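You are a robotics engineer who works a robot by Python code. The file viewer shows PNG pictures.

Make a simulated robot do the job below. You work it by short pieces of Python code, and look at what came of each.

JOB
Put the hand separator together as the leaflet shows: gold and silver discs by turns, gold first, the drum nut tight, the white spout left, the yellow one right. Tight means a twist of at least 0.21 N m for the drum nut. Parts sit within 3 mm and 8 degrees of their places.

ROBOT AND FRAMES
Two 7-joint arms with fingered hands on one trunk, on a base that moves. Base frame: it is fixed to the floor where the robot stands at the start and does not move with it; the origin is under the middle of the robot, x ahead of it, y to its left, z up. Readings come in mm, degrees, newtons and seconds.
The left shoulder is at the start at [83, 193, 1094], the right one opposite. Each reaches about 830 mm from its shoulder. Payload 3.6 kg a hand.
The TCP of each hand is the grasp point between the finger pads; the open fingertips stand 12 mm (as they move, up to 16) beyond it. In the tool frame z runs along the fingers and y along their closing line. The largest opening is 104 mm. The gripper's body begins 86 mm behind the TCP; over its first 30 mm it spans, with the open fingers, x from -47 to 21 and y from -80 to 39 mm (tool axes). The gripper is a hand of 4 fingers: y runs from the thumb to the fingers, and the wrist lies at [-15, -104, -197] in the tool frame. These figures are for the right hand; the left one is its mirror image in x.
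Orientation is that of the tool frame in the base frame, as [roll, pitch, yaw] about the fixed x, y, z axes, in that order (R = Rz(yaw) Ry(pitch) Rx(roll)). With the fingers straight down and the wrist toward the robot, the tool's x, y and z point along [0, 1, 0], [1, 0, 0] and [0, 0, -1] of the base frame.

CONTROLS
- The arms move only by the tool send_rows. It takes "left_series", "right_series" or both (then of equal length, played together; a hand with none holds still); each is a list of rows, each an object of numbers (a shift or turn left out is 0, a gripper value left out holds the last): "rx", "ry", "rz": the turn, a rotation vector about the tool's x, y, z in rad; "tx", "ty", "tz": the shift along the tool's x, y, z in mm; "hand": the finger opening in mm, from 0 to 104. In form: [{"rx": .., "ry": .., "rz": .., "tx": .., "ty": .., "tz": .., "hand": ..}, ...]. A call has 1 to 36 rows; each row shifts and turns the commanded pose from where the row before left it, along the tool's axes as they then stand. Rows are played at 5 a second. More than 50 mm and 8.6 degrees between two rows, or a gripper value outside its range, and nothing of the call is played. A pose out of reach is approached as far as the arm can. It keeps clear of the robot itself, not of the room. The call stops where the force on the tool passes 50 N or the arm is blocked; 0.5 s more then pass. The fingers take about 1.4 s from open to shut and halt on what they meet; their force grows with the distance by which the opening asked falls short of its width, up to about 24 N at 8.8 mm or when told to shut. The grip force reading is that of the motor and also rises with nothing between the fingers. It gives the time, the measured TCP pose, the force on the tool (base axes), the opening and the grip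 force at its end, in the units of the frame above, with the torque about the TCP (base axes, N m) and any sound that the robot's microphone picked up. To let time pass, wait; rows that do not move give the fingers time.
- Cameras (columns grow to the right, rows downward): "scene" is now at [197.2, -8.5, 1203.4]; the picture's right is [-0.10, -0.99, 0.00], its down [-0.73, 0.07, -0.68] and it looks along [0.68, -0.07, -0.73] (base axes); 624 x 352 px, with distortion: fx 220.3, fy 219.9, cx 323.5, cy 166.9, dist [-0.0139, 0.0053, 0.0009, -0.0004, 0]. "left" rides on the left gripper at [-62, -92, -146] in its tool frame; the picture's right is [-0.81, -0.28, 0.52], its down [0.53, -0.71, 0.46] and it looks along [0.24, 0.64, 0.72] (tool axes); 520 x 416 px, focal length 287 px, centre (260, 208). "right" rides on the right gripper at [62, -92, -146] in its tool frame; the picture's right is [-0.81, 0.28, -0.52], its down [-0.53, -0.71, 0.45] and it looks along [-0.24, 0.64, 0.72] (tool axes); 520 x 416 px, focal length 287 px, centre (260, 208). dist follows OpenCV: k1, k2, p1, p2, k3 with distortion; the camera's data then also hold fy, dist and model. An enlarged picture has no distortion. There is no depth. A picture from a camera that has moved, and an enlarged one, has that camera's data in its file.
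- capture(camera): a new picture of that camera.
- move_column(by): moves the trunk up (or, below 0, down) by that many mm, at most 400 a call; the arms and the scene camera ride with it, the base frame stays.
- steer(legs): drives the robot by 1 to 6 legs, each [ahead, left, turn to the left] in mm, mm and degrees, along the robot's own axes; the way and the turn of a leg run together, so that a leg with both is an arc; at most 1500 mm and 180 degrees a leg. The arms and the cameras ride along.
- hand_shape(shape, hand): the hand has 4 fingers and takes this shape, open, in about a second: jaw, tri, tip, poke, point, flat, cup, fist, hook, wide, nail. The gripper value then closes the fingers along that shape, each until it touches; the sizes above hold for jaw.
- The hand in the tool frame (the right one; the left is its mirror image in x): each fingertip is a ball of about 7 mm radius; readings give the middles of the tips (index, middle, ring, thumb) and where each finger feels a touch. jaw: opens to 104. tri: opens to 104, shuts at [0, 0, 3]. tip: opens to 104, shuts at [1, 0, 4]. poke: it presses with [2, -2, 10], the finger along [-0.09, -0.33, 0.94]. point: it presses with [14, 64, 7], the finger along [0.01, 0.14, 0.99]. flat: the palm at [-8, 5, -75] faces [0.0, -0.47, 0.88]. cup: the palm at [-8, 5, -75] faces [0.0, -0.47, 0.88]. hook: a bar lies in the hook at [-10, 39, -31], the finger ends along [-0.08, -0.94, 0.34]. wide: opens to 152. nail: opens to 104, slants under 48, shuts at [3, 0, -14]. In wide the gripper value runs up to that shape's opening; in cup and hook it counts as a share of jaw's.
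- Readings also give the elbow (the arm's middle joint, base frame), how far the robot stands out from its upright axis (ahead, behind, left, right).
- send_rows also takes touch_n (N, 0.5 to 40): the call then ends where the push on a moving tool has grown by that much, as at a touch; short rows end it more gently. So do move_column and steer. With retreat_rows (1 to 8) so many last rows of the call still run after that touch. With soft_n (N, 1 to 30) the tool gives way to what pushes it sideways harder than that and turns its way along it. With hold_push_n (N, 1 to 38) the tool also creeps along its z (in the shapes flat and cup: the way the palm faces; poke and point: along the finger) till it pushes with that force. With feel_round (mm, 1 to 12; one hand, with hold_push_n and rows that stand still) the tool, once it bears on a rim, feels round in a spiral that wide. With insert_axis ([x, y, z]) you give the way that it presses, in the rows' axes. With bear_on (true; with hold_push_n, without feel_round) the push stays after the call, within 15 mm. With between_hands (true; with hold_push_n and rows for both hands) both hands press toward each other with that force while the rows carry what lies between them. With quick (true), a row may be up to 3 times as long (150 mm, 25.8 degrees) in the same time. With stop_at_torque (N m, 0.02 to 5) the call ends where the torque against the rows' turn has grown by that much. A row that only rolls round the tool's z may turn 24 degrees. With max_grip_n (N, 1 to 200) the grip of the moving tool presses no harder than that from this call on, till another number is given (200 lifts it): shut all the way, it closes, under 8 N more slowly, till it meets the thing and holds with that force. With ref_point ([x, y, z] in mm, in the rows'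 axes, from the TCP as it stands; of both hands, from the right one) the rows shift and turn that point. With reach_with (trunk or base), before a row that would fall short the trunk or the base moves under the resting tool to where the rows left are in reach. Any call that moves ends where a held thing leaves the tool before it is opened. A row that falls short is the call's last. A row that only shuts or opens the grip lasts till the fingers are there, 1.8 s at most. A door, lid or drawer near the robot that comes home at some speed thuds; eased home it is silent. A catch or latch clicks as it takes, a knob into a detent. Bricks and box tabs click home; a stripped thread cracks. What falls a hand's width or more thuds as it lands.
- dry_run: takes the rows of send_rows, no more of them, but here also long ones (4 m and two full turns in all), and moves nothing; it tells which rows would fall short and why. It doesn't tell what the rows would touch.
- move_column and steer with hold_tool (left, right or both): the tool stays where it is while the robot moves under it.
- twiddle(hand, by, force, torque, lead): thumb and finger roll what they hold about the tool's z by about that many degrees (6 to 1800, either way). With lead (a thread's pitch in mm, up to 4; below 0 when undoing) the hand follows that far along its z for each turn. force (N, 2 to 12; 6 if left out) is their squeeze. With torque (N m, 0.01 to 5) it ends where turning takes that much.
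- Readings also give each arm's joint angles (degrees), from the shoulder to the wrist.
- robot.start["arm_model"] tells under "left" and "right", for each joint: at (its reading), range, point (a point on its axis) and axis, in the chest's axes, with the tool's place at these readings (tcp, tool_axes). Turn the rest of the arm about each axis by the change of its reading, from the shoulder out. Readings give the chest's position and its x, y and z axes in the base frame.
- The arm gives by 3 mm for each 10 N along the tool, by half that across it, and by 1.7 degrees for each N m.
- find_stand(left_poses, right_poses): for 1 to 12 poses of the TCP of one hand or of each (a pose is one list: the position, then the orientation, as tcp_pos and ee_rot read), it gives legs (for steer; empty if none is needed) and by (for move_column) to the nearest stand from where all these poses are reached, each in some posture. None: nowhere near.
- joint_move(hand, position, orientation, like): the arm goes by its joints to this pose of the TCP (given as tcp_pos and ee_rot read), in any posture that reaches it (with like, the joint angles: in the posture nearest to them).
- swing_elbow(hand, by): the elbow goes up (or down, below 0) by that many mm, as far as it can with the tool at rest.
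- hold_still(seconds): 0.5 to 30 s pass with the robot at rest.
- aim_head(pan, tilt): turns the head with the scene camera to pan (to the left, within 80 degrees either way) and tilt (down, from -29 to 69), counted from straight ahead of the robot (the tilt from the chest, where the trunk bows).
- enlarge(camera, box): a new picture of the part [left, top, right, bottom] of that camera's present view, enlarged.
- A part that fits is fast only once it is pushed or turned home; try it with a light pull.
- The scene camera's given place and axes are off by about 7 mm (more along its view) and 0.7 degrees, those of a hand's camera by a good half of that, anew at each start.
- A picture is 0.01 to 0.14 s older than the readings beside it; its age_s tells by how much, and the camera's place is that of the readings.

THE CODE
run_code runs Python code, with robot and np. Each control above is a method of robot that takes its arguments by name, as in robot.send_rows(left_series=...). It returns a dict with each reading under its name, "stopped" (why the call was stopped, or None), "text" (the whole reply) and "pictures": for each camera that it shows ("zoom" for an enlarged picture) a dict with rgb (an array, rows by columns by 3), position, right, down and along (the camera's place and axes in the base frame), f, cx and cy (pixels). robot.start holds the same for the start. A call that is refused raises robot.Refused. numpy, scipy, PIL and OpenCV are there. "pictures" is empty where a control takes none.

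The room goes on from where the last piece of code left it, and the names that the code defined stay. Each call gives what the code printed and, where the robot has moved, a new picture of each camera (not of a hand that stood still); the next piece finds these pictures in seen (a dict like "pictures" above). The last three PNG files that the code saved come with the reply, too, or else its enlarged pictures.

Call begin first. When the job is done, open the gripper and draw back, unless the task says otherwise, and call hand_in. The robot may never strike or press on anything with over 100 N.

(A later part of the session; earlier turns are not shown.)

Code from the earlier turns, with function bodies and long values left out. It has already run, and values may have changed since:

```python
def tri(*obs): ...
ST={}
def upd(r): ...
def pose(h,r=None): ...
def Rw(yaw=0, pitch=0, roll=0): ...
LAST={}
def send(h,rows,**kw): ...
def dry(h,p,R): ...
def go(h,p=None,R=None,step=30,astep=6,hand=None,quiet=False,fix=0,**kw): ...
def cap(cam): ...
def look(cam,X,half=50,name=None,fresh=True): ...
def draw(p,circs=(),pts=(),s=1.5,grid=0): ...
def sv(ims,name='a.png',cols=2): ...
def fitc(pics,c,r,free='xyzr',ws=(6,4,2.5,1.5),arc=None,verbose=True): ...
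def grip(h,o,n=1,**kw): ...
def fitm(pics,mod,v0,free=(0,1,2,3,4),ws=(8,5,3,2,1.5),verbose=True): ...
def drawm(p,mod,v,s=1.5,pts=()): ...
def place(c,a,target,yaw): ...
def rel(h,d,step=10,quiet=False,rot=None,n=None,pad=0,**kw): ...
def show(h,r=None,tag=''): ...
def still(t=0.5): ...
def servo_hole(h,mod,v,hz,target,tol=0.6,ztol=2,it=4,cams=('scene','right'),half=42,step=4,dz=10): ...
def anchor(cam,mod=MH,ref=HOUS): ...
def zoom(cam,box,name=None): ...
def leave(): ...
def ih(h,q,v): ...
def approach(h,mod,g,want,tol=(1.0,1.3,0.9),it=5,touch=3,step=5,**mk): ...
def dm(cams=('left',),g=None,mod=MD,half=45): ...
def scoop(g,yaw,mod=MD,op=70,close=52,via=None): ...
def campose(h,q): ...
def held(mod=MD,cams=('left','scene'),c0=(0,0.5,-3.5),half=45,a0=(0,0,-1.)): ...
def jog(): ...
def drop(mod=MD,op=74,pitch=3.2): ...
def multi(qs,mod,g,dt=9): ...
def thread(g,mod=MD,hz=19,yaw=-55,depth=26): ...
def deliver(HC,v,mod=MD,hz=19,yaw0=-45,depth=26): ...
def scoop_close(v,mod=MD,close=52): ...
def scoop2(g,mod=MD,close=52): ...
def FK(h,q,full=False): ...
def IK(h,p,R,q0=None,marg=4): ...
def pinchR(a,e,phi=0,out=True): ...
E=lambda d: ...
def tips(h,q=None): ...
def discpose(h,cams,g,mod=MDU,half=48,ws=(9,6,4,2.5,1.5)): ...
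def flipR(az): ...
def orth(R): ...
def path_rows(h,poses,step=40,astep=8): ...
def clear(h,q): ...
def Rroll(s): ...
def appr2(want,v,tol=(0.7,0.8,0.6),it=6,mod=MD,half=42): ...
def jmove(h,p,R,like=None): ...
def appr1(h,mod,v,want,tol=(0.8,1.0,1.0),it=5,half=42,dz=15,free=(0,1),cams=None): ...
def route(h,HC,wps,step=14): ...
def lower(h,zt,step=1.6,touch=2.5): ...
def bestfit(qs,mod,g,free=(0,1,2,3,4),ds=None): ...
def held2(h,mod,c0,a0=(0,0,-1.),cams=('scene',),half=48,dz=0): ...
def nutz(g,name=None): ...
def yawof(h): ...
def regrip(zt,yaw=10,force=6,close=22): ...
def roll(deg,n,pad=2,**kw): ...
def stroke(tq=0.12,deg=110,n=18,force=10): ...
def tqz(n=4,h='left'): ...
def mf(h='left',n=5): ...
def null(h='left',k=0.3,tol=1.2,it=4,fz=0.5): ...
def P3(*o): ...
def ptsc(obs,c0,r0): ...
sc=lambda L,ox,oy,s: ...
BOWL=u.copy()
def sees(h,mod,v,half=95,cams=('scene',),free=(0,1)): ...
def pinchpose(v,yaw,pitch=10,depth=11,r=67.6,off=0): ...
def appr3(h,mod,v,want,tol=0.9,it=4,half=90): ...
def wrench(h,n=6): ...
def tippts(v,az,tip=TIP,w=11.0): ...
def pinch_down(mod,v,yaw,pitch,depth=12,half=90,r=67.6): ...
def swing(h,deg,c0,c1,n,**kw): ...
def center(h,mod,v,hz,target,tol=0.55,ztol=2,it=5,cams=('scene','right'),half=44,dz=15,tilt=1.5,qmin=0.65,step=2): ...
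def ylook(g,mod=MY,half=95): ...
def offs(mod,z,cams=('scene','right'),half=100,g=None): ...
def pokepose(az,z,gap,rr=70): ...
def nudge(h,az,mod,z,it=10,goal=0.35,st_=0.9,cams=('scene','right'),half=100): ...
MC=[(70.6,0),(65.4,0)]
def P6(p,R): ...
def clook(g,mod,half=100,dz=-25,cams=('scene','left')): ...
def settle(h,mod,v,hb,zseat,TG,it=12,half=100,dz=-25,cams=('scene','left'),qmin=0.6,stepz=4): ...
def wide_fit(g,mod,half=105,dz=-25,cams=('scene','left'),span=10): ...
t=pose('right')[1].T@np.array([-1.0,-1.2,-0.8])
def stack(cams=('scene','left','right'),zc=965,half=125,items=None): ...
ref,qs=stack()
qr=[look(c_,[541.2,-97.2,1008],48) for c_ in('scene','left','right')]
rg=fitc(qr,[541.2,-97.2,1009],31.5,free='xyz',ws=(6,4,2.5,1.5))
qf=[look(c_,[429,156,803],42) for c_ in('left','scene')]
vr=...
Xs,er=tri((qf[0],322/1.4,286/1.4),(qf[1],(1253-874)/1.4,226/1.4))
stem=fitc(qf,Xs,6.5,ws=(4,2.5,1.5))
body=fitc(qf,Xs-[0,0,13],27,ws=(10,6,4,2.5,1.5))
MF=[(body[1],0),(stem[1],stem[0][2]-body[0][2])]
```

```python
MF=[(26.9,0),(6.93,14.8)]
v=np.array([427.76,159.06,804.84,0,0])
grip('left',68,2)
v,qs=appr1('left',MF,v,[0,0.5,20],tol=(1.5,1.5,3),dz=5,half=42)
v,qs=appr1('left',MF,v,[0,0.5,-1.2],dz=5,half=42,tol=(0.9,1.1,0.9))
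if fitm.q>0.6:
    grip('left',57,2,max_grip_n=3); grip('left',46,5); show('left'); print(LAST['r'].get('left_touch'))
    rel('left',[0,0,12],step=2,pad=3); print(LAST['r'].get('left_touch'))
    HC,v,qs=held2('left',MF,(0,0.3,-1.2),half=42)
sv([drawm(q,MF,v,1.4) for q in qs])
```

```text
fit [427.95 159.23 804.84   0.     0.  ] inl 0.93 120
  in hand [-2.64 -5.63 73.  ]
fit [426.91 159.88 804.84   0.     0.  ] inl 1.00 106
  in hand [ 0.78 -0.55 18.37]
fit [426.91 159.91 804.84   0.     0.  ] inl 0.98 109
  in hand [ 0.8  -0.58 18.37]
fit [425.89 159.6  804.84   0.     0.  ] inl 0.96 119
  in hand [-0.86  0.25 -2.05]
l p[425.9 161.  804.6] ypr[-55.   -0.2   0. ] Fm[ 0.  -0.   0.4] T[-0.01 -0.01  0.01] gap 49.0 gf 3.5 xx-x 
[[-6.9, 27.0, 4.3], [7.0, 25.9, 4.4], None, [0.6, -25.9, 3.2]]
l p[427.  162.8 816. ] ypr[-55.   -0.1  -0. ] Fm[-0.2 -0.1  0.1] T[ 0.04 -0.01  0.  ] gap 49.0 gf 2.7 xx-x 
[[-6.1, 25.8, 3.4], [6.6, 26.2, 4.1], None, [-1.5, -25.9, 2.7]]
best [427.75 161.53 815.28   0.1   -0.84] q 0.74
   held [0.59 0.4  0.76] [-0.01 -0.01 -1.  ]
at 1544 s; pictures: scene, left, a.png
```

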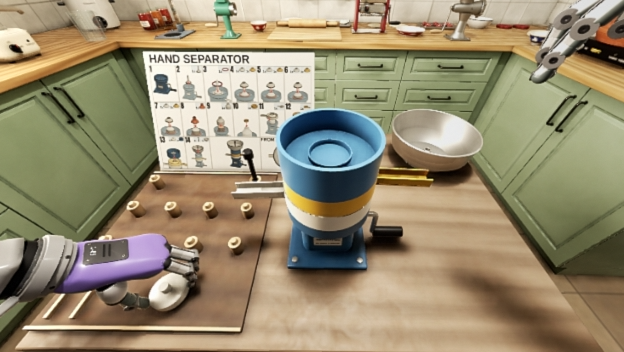

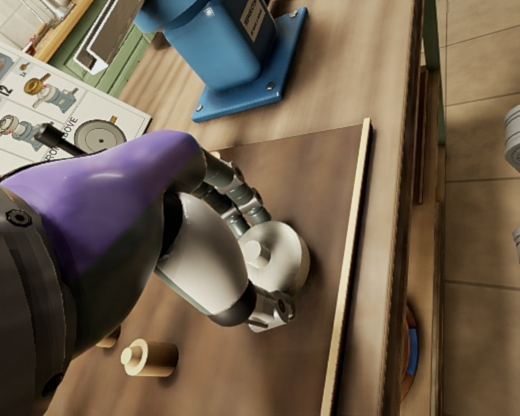

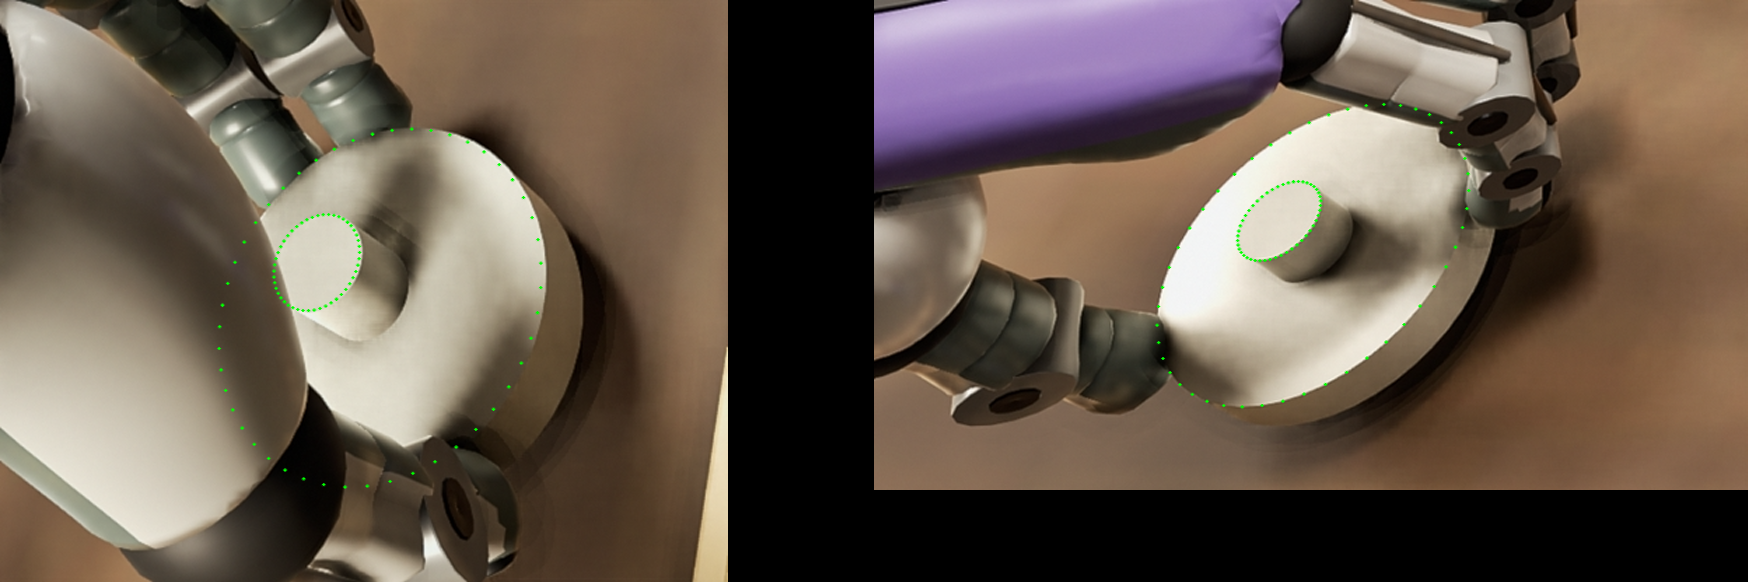

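```python
r=still(); show('left',r); show('right',r)
print(r['text'])
print(HC,MF,MC,BOWL)
sv(cap('scene'),'s.png') if False else None
```

```text
l p[427.  162.8 815.9] ypr[-55.   -0.2   0. ] Fm[ 0.1 -0.6  0. ] T[ 0.03  0.02 -0.03] gap 49.0 gf 3.3 xx-x 
r p[ 479.4 -338.2 1128.7] ypr[40.2 -0.3  0.1] Fm[ 0.2 -0.2  0.1] T[-0.    0.02 -0.01] gap 89.7 gf 0.1  
clock: 1544.7
left_tcp_pos: [534.7, 51.2, 815.9]
left_ee_rot: [-179.8, 0.0, 51.9]
left_contact_force: [0.0, 0.1, -0.1]
left_mean force: [0.29, -0.52, 0.03]
left_ft_torque: [0.02, 0.03, -0.03]
left_finger_gap: 49.0
left_gripper_force: 3.3
left_shape: tri
left_fingertips: [[-7.4, 32.0, 3.9], [9.1, 32.6, 4.5], [24.9, -5.9, -60.2], [-0.5, -33.3, 2.6]]
left_touch: [[-6.5, 25.5, 4.0], [6.9, 26.1, 4.8], -, [-1.2, -25.6, 2.6]]
left_joint angles: [123.7, 99.4, -109.8, 139.4, 87.2, -42.1, -19.8]
left_elbow: [195.5, 218.3, 1080.4]
right_tcp_pos: [730.5, -412.9, 1128.7]
right_ee_rot: [-179.7, -0.1, 147.1]
right_contact_force: [0.3, 0.1, -0.9]
right_mean force: [0.22, -0.15, 0.11]
right_ft_torque: [-0.01, 0.02, -0.01]
right_finger_gap: 89.7
right_gripper_force: 0.1
right_shape: tri
right_fingertips: [[8.7, 51.2, 3.9], [-8.6, 52.0, 3.4], [-24.8, -6.9, -56.1], [0.6, -53.2, 2.9]]
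right_joint angles: [141.9, 77.2, -60.5, 117.8, 113.8, -92.3, 10.0]
right_elbow: [588.8, -702.6, 1137.7]
trunk travel left (down, up): [-326.0, 210.0]
robot x, y, heading: [287.6, -284.7, 16.7]
stands out: [456.0, 280.0, 573.0, 561.0]
chest position: [350.0, -262.0, 1102.1]
chest axes: [[0.8018, 0.2428, -0.546], [-0.2898, 0.9571, 0.0], [0.5225, 0.1582, 0.8378]]
head pan, tilt: [0.0, 42.0]
(array([0.59, 0.4 , 0.76]), array([-0.02, -0.01, -1.  ])) [(26.9, 0), (6.93, 14.8)] [(70.6, 0), (65.4, 0)] [ 800.2  -392.11  877.7   114.01]
at 1545 s; pictures: scene
```

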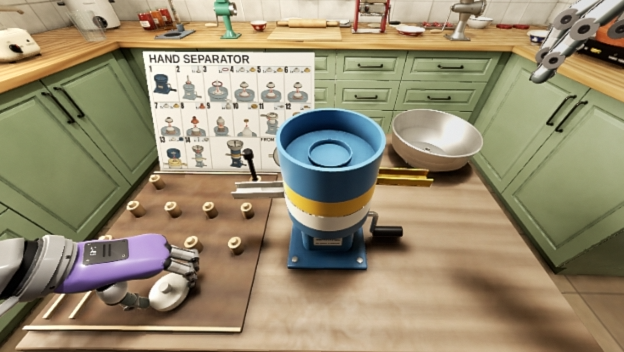

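```python
q1=zoom('scene',[150,130,260,180]); q2=zoom('scene',[220,130,330,180])
sv([q1,q2],'a.png',cols=1)
for tg,yaw in [([450,170,900],-55),([500,120,1080],-60),([541.4,-97.5,1080],-60),([541.4,-97.5,1020],-60)]:
    p,R=place(*HC,tg,yaw); print(tg,dry('left',p,R)[:300])
```

```text
[450, 170, 900] every row is in reach
left fingertips at the last pose, as now bent (base frame): [[573.0, 38.0, 896.0], [584.0, 52.0, 896.0], [565.0, 89.0, 960.0], [527.0, 85.0, 897.0]]
[500, 120, 1080] every row is in reach
left fingertips at the last pose, as now bent (base frame): [[633.0, 4.0, 1077.0], [645.0, 17.0, 1076.0], [629.0, 55.0, 1140.0], [591.0, 54.0, 1078.0]]
[541.4, -97.5, 1080] every row is in reach
left fingertips at the last pose, as now bent (base frame): [[735.0, -192.0, 1078.0], [747.0, -180.0, 1078.0], [731.0, -141.0, 1141.0], [694.0, -142.0, 1079.0]]
[541.4, -97.5, 1020] every row is in reach
left fingertips at the last pose, as now bent (base frame): [[736.0, -192.0, 1018.0], [747.0, -180.0, 1017.0], [731.0, -142.0, 1081.0], [694.0, -142.0, 1019.0]]
at 1545 s; pictures: scene, a.png
```

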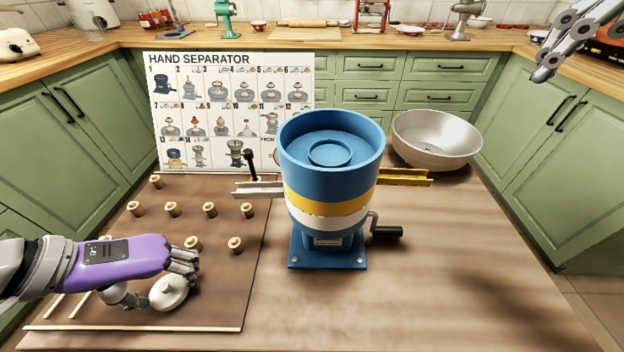

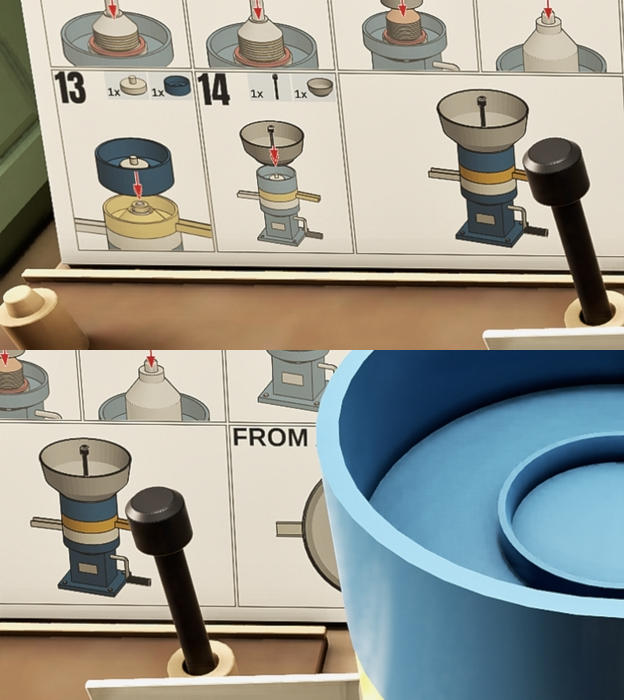

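```python
ok=route('left',HC,[([450,170,900],-55),([500,130,1080],-60)]); print(ok); show('left',still())
if ok:
    ok=route('left',HC,[([541.4,-97.5,1075],-60)]); print(ok); show('left',still())
    print(ST['left_elbow'],ST['left_joint angles'])
    HC2,v,qs=held2('left',MF,HC[0],HC[1],cams=('scene','right'),half=48)
    sv([drawm(q,MF,v,1.0) for q in qs],'a.png',cols=3)
```

```text
True
l p[ 501.   127.7 1079.6] ypr[-59.9  -0.3  -1.1] Fm[-0.   0.2 -0. ] T[-0.01  0.01 -0.01] gap 48.9 gf 2.8 xx-x 
True
l p[ 539.9  -96.  1076.3] ypr[-60.3  -0.4  -1.1] Fm[-0.2 -0.  -0.2] T[-0.01  0.01  0.  ] gap 48.1 gf 3.2 xx-x 
[494.9, 151.4, 1208.6] [147.4, 36.5, -84.5, 110.6, 105.5, -65.9, 18.9]
best [ 539.08  -96.4  1075.96   -0.26    0.18] q 0.70
   held [-0.06 -0.44 -0.01] [-0.01 -0.01 -1.  ]
at 1556 s; pictures: scene, left, a.png
```

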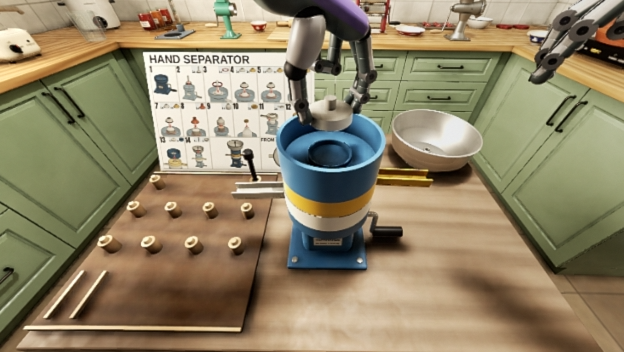

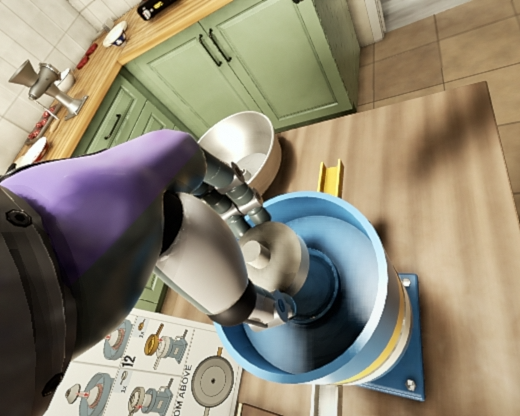

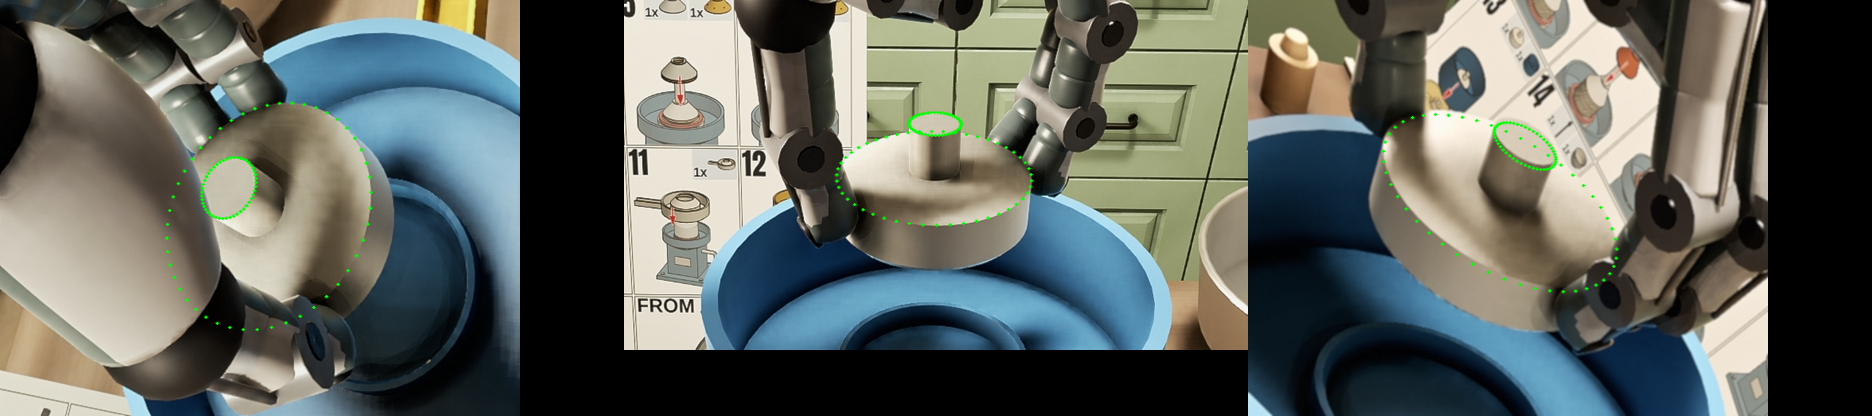

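```python
qs=[look(c_,[541.4,-97.5,1012],50) for c_ in('scene','right')]
MR=[(31,0),(29,0)]
vr=bestfit(qs,MR,[541.4,-97.5,1010],free=(0,1,2),ds=[(0,0,0),(1,0,0),(-1,0,0),(0,0,1),(0,0,-1)])
ims=[drawm(q,MR,vr,1.4) for q in qs]
r=rel('left',[vr[0]-v[0],vr[1]-v[1],-42],step=5,touch_n=3,pad=2); 
if not r['stopped']:
    ok,v,qs=center('left',MF,np.r_[vr[:2],1034,0,0],0,[vr[0],vr[1],1033],tol=0.6,half=44,dz=0,qmin=0.6)
    print(ok,v); ims+=[drawm(q,MF,v,1.4) for q in qs]
sv(ims,'a.png',cols=2)
```

```text
best [ 540.77  -97.28 1010.81    0.      0.  ] q 0.63
l p[ 541.6  -95.7 1034.9] ypr[-60.3  -0.4  -1.1] Fm[ 0.   0.3 -0. ] T[0.02 0.03 0.01] gap 48.1 gf 3.1 xx-x 
best [ 541.51  -95.95 1034.16    0.16    0.3 ] q 0.54
   off [0.74 1.33 1.16] tilt 0.3
False [ 541.51  -95.95 1034.16    0.16    0.3 ]
at 1559 s; pictures: scene, left, a.png
```

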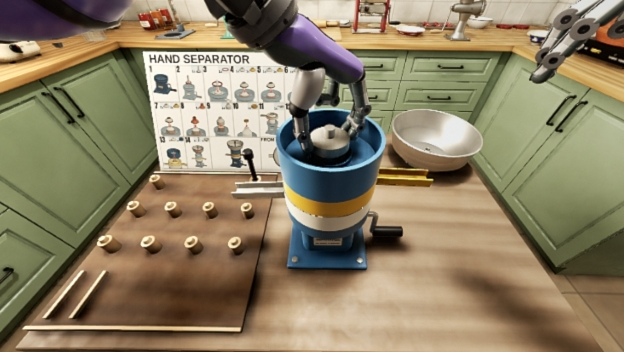

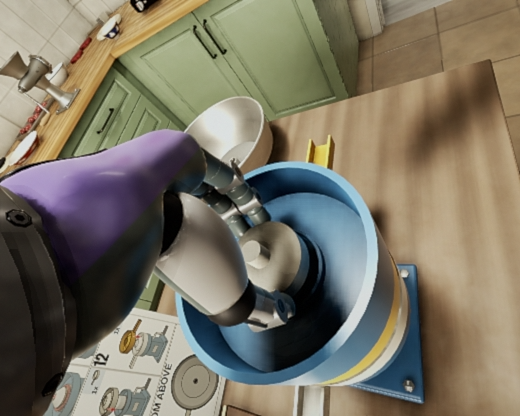

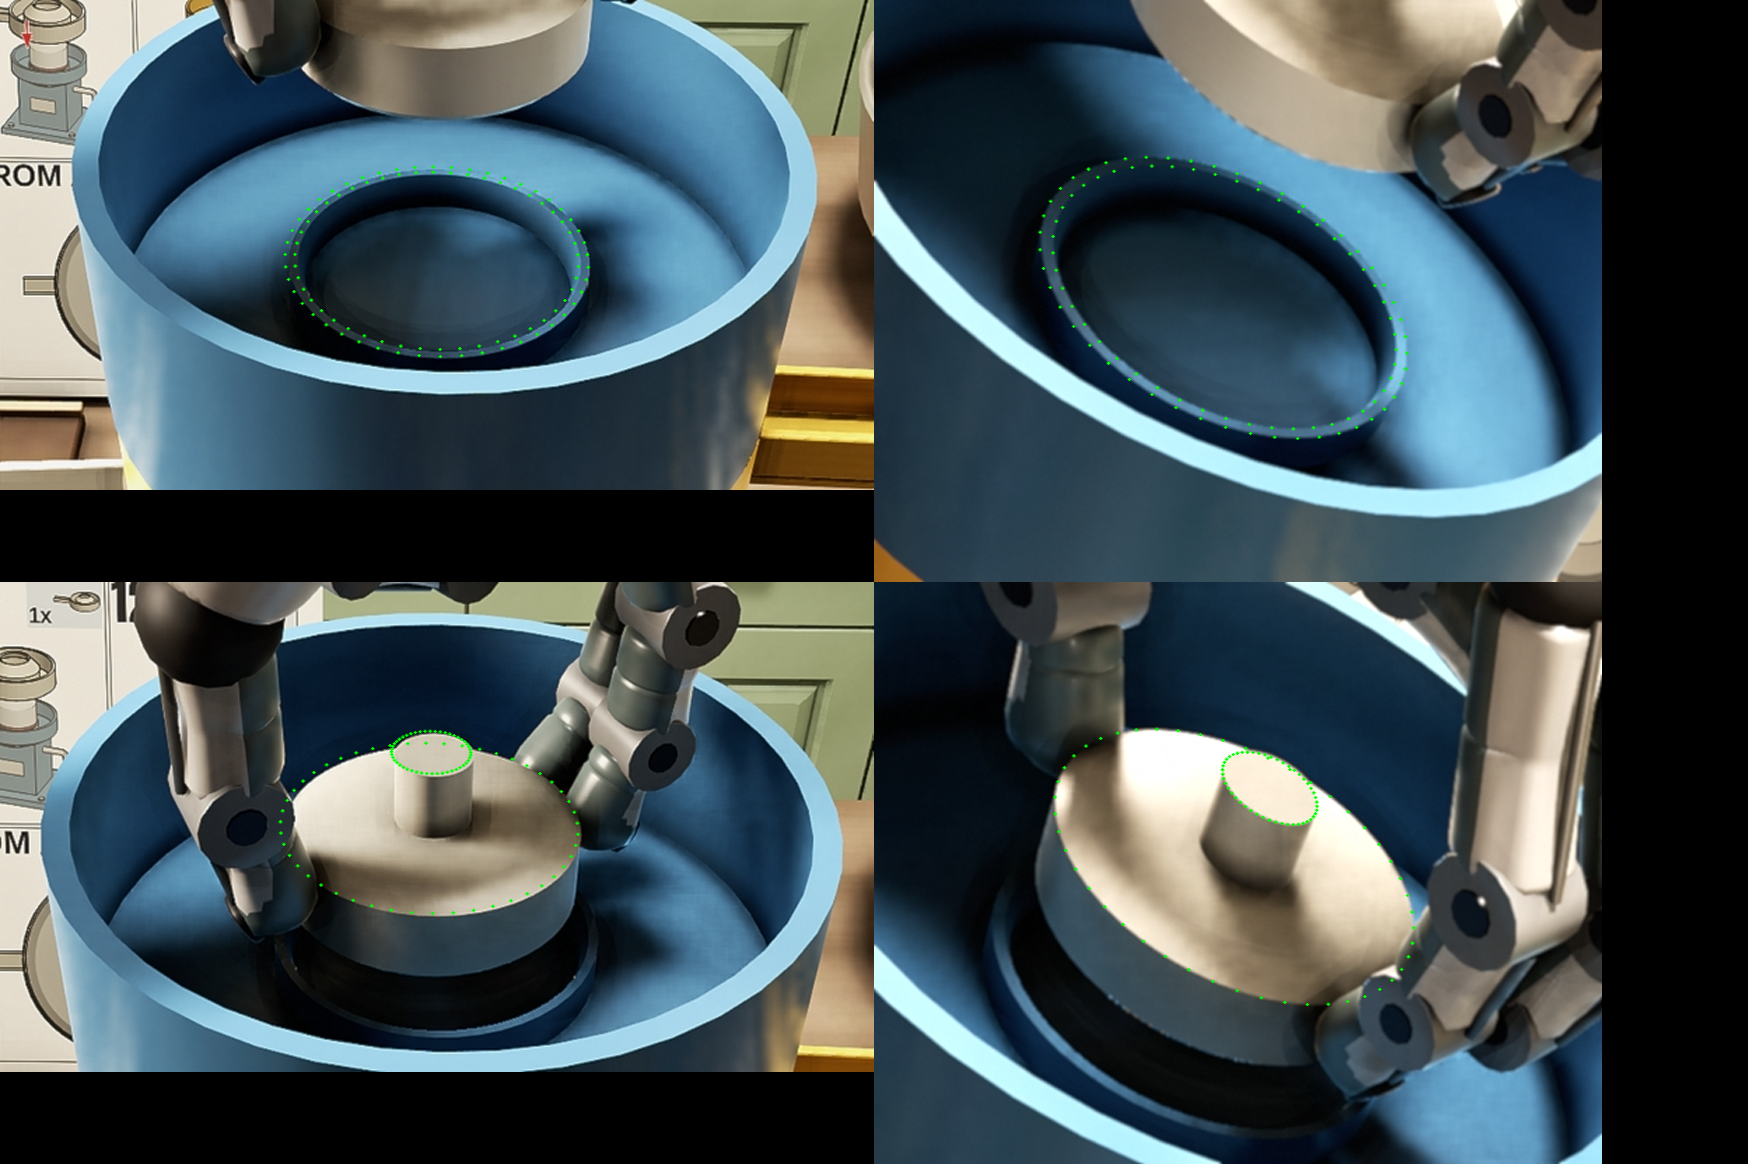

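```python
r=rel('left',[-0.3,-1.2,-4.5],step=1.2,touch_n=2.5,pad=3)
ok,v,qs=center('left',MF,np.r_[541.2,-97.3,1029.6,0,0],0,[541.2,-97.4,1029.5],tol=0.6,half=44,dz=0,qmin=0.5)
print(ok,v)
if ok:
    r=lower('left',pose('left')[0][2]-(v[2]-1019.8),step=0.8,touch=1.5); show('left',still())
    qs=[look(c_,[541.2,-97.4,1020],44) for c_ in('scene','right')]
    v=bestfit(qs,MF,[541.2,-97.4,1021,0,0])
sv([drawm(q,MF,v,1.4) for q in qs],'a.png',cols=2)
```

```text
l p[ 539.8  -97.4 1030.5] ypr[-60.3  -0.4  -1.1] Fm[ 0.4 -0.1 -0.1] T[-0.02 -0.02 -0.01] gap 48.8 gf 2.9 xx-x 
best [ 540.62  -96.94 1030.61    0.25    0.53] q 0.59
   off [-0.58  0.46  1.11] tilt 0.6
best [ 540.79  -96.87 1030.65    0.32    0.53] q 0.58
   off [-0.41  0.53  1.15] tilt 0.6
best [ 541.22  -98.24 1030.72    0.28    0.68] q 0.58
   off [ 0.02 -0.84  1.22] tilt 0.7
best [ 541.61  -97.   1029.8     0.65    0.9 ] q 0.59
   off [0.41 0.4  0.3 ] tilt 1.1
True [ 541.61  -97.   1029.8     0.65    0.9 ]
l p[ 542.3  -97.8 1019.9] ypr[-60.3  -0.3  -1.1] Fm[0.3 0.  2.3] T[-0.04 -0.04  0.02] gap 48.8 gf 3.0 xx-x 
best [ 541.98  -97.41 1020.1     0.76    0.23] q 0.59
at 1568 s; pictures: scene, left, a.png
```

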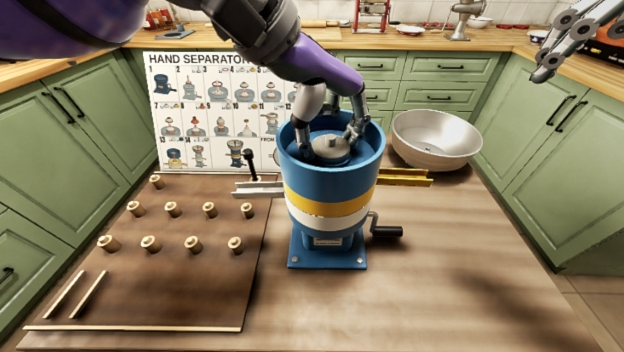

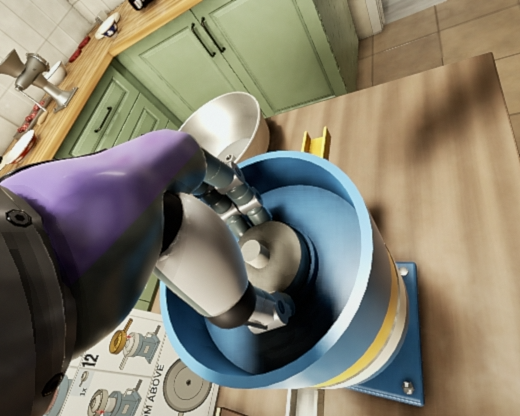

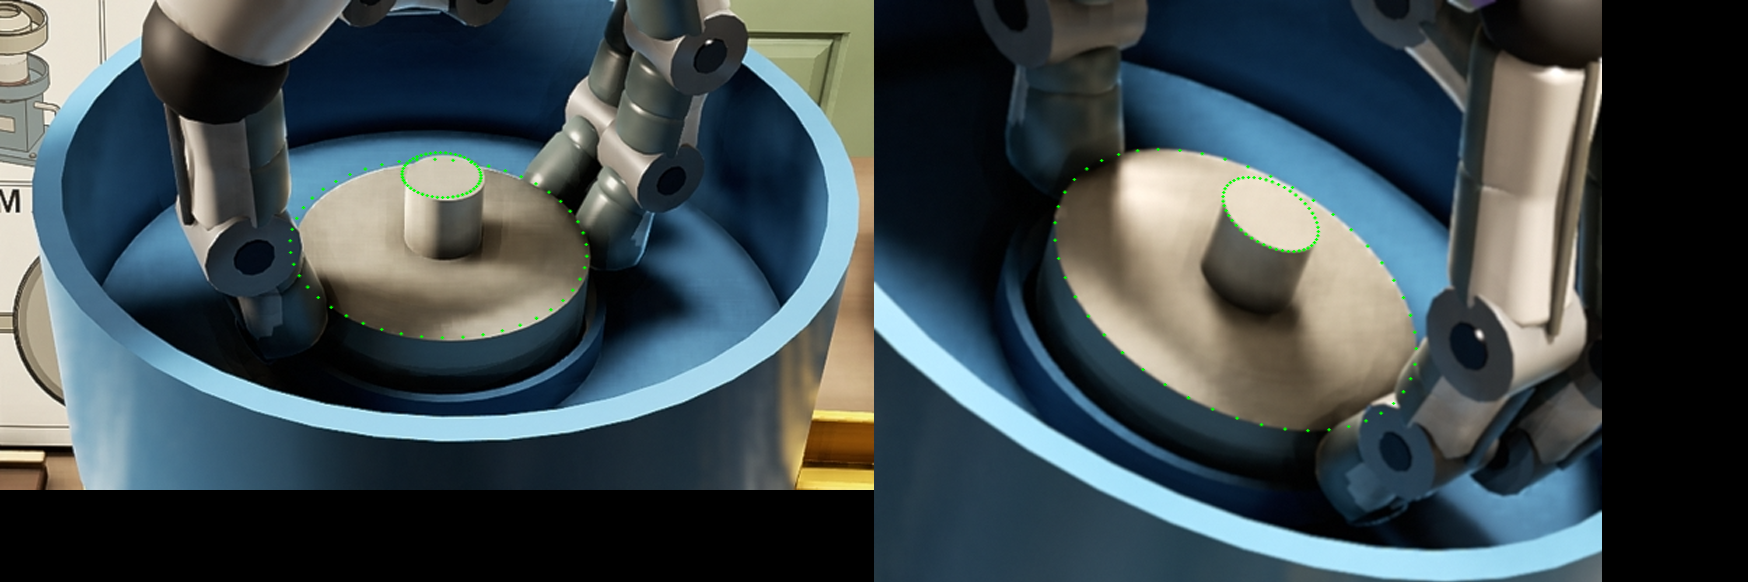

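```python
r=rel('left',[0,0,0.7],step=1,pad=2)
for o in(54,58,63): r=grip('left',o,2)
show('left',r)
r=rel('left',[0,0,14],step=2.5,touch_n=3,pad=1)
if not r['stopped']: r=rel('left',[0,0,65],step=10,touch_n=4,pad=1)
qs=[look(c_,[541.2,-97.4,1020],44) for c_ in('scene','right','left')]
v=bestfit(qs,MF,[541.2,-97.4,1020,0,0])
vr=bestfit(qs,MC,[541.2,-97.4,1039.4],free=(0,1,2),ds=[(0,0,0)])
sv([drawm(q,MF,v,1.2) for q in qs],'a.png',cols=2)
```

```text
l p[ 542.3  -97.8 1019.9] ypr[-60.3  -0.3  -1.1] Fm[ 0.8 -0.3  1.6] T[-0.04 -0.03  0.02] gap 48.8 gf 3.2 xx-x 
l p[ 541.8  -98.7 1019.2] ypr[-60.4  -0.4  -1.2] Fm[-0.1 -0.3 -0. ] T[-0.    0.02 -0.01] gap 62.5 gf 0.2  
l p[ 540.8  -98.  1032.8] ypr[-60.4  -0.4  -1.3] F[-1.  -0.1 -0.5] T[-0.01  0.02  0.01] gap 62.5 gf 0.0  
l p[ 541.5  -97.3 1097.6] ypr[-60.4  -0.4  -1.1] F[-0.5 -0.5  0.1] T[-0.02 -0.   -0.01] gap 62.5 gf 0.1  
best [ 540.39  -98.42 1018.84    0.29   -1.05] q 0.55
best [ 540.56  -97.83 1039.19    0.      0.  ] q 0.73
at 1576 s; pictures: scene, left, a.png
```

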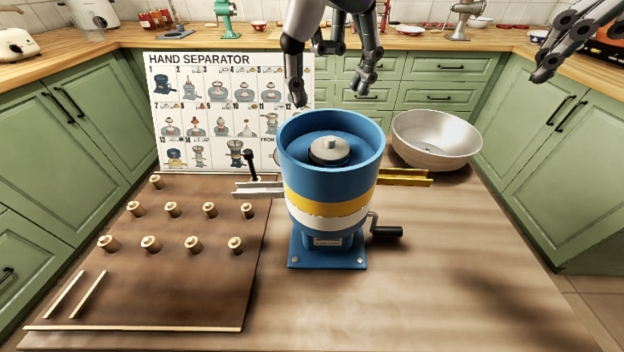

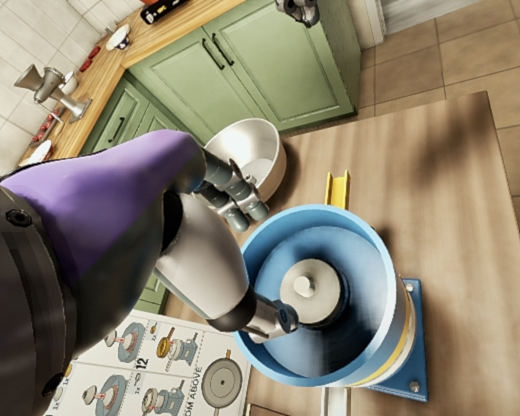

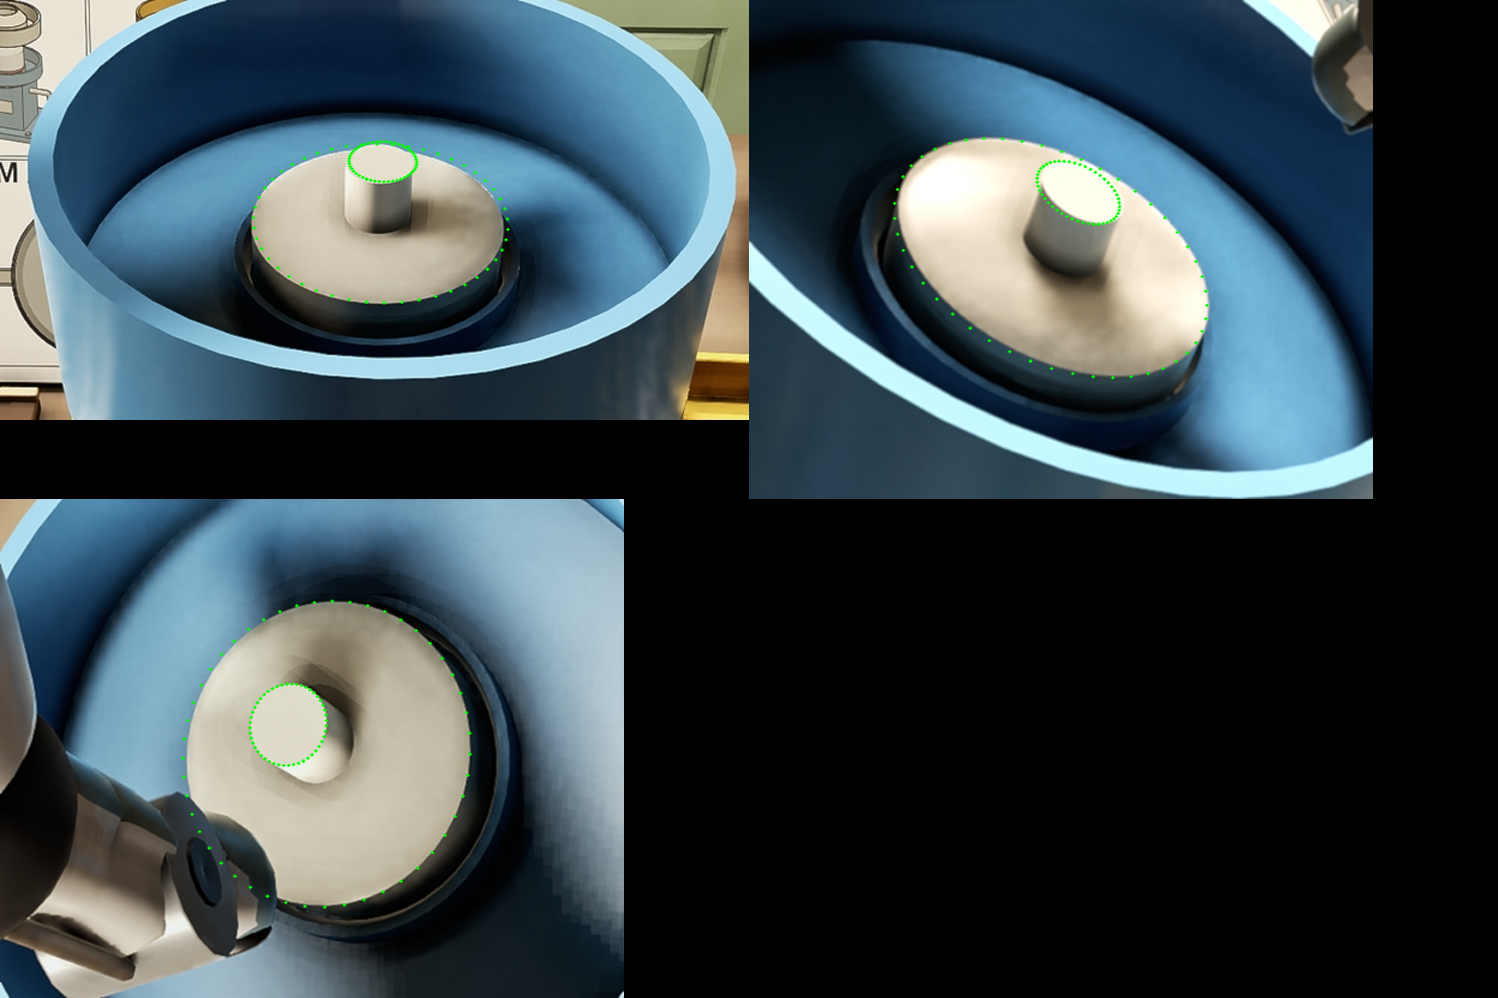

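```python
print(dry('left',[590,170,1100],Rw(-85))[:200])
r=go('left',[570,120,1110],Rw(-70),step=25)
r=go('left',[590,170,1100],Rw(-85),step=25)
still()
ref,qs=stack()
for yaw in(-20,0,20,40):
    for pt in (0,10):
        print(yaw,pt,dry('right',[800,-390,930],Rw(yaw,pt))[:100].split('\n')[0],'|',dry('right',[800,-390,806],Rw(yaw,pt))[:200].split('\n')[0])
sv(qs,'a.png',cols=3)
```

```text
every row is in reach
left fingertips at the last pose, as now bent (base frame): [[694.0, 67.0, 1097.0], [710.0, 72.0, 1097.0], [708.0, 121.0, 1157.0], [673.0, 141.0, 1098.0]]
l p[ 567.6  121.1 1110.1] ypr[-69.9  -0.   -0.1] F[ 0.2  0.2 -1.2] T[-0.01 -0.01 -0.02] gap 62.5 gf 0.0  
l p[ 592.2  170.  1099.4] ypr[-85.2  -0.3   0.1] F[ 0.7 -0.   1. ] T[-0.01  0.03 -0.02] gap 62.5 gf 0.2  
ref [541.28 -97.09] 0.62
white foot [-1.2  0.3] z 921.5 q 0.71 [[-1.3, 0.6], [-0.3, 1.9], [-1.4, -0.4]]
yellow foot [-0.7 -0.1] z 953.1 q 0.63 [[-1.3, 0.2], [-0.3, 1.3], [0.3, -0.9]]
chamber foot [-0.6  0.3] z 986.0 q 0.63 [[-0.9, -0.1], [0.0, 1.3], [-0.5, -0.3]]
chamber rim [-0.8 -0.1] z 1039.4 q 0.69 [[-1.2, -0.1], [0.2, 1.7], [-0.6, -0.6]]
-20 0 every row is in reach | every row is in reach
-20 10 every row is in reach | every row is in reach
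0 0 every row is in reach | every row is in reach
0 10 every row is in reach | every row is in reach
20 0 every row is in reach | every row is in reach
20 10 every row is in reach | every row is in reach
40 0 every row is in reach | every row is in reach
40 10 every row is in reach | every row is in reach
at 1579 s; pictures: scene, left, a.png
```

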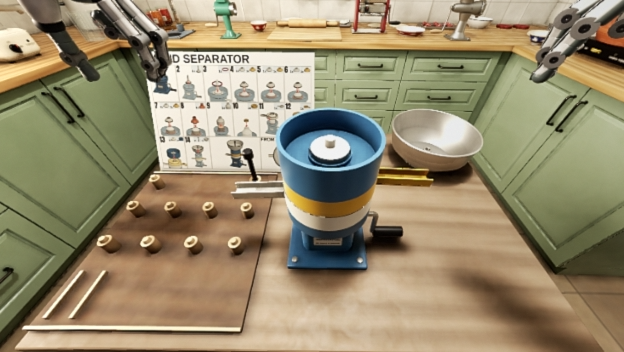

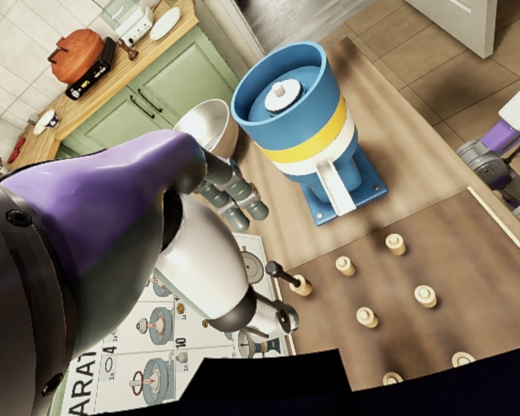

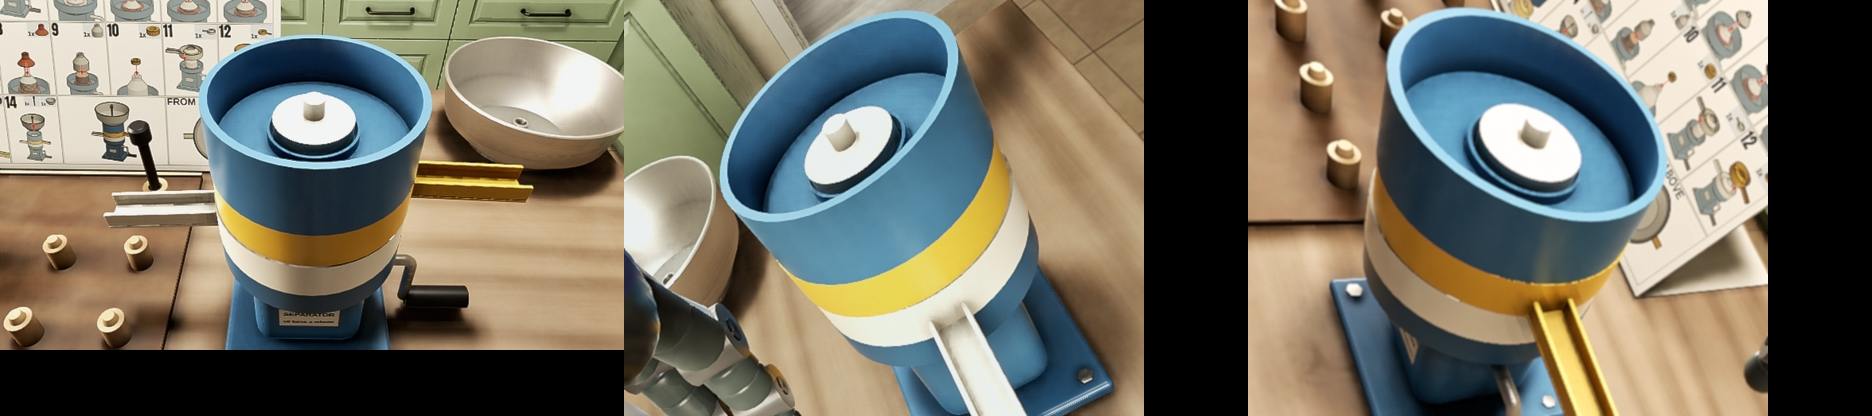

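```python
r=upd(robot.swing_elbow(hand='left',by=60)); print(r['stopped'],r['left_elbow'],r['left_joint angles'])
r=go('right',[700,-390,1060],Rw(25),step=25,hand=50)
r=go('right',[790,-390,950],Rw(20),step=20)
still(); print(ST['right_elbow'],ST['right_joint angles'])
q1=look('right',[800,-390,830],135); q2=look('scene',[800,-390,830],135); q3=look('right',[800,-390,805],30); q4=look('scene',[800,-390,805],30)
sv([draw(q,(),[[800,-390,812.5]],1.4) for q in(q1,q2,q3,q4)],'a.png',cols=2)
```

```text
None [388.2, 205.8, 1217.0] [166.0, 55.6, -115.9, 80.2, 143.3, -86.3, -60.1]
r p[ 700.9 -389.9 1060.8] ypr[24.8  0.1 -0.2] F[-0.1  0.8 -0.3] T[ 0.01 -0.   -0.01] gap 49.7 gf 0.1  
r p[ 791.4 -394.   951.7] ypr[19.9 -0.1 -0.2] F[-0.1  0.7 -0.3] T[ 0.02  0.01 -0.02] gap 49.7 gf 0.1  
[711.0, -566.4, 1091.6] [120.5, 45.1, -72.6, 59.5, 84.7, -65.8, -7.4]
at 1586 s; pictures: scene, right, a.png
```

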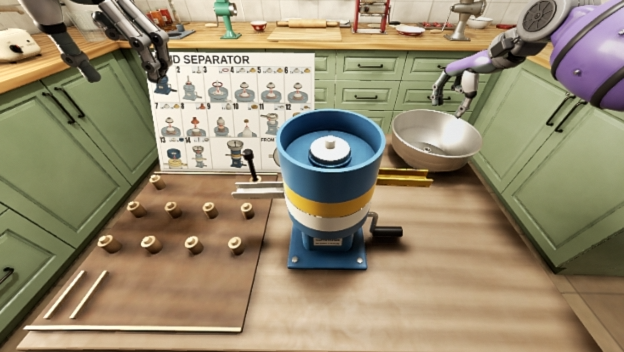

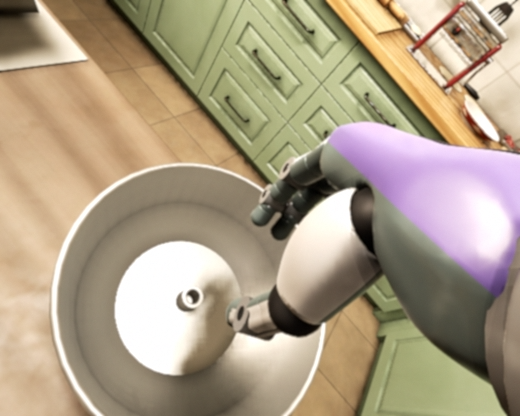

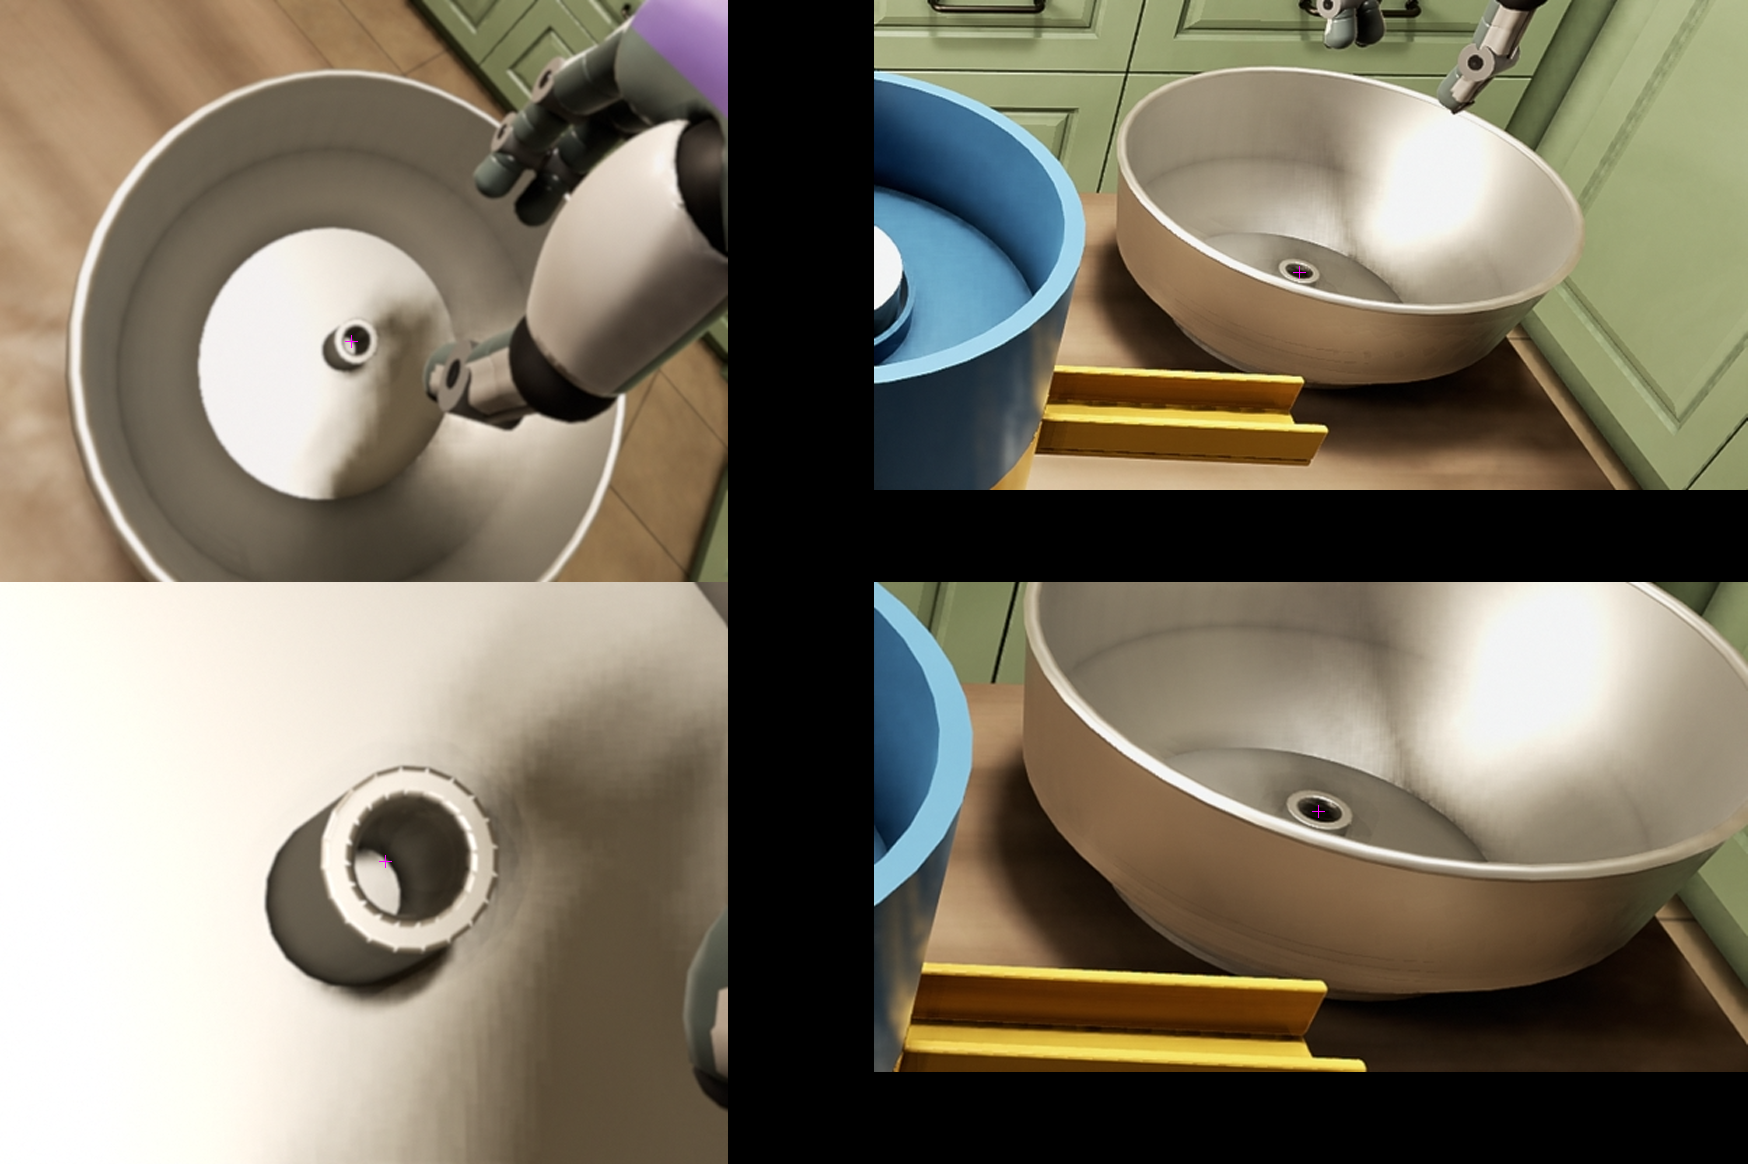

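```python
cb=P3((q3,410/1.4,(858-582)/1.4),(q4,(1319-874)/1.4,(810-582)/1.4))
cb,rb=fitc([q3,q4],cb,10.6,ws=(4,3,2,1.5))
cr,rr=fitc([q1,q2],[cb[0],cb[1],878],114.0,ws=(8,6,4,2.5,1.5))
cf,rf=fitc([q1,q2],[cb[0],cb[1],792],64,ws=(8,6,4,2.5,1.5))
ci,ri=fitc([q3,q4],cb,7.2,ws=(4,3,2,1.5),free='r')
ck,rk=fitc([q1,q2],[cb[0],cb[1],835],103,ws=(10,8,6,4,2.5,1.5))
MB=[(rr,cr[2]-cb[2]),(rb,0),(rf,cf[2]-cb[2])]
sv([drawm(q,MB+[(rk,ck[2]-cb[2]),(ri,0)],cb,1.4) for q in(q1,q2,q3,q4)],'a.png',cols=2)
```

```text
[ 803.26 -392.06  810.44] [0.04 0.04]
c [ 803.17 -391.64  810.91] r 10.63 med 0.30 144
c [ 804.05 -391.49  875.94] r 114.72 med 0.37 120
c [ 803.32 -391.48  788.81] r 67.29 med 0.12 115
c [ 803.17 -391.64  810.91] r 7.60 med 0.29 144
c [ 807.41 -394.22  818.86] r 104.88 med 0.14 56
at 1586 s; pictures: a.png
```

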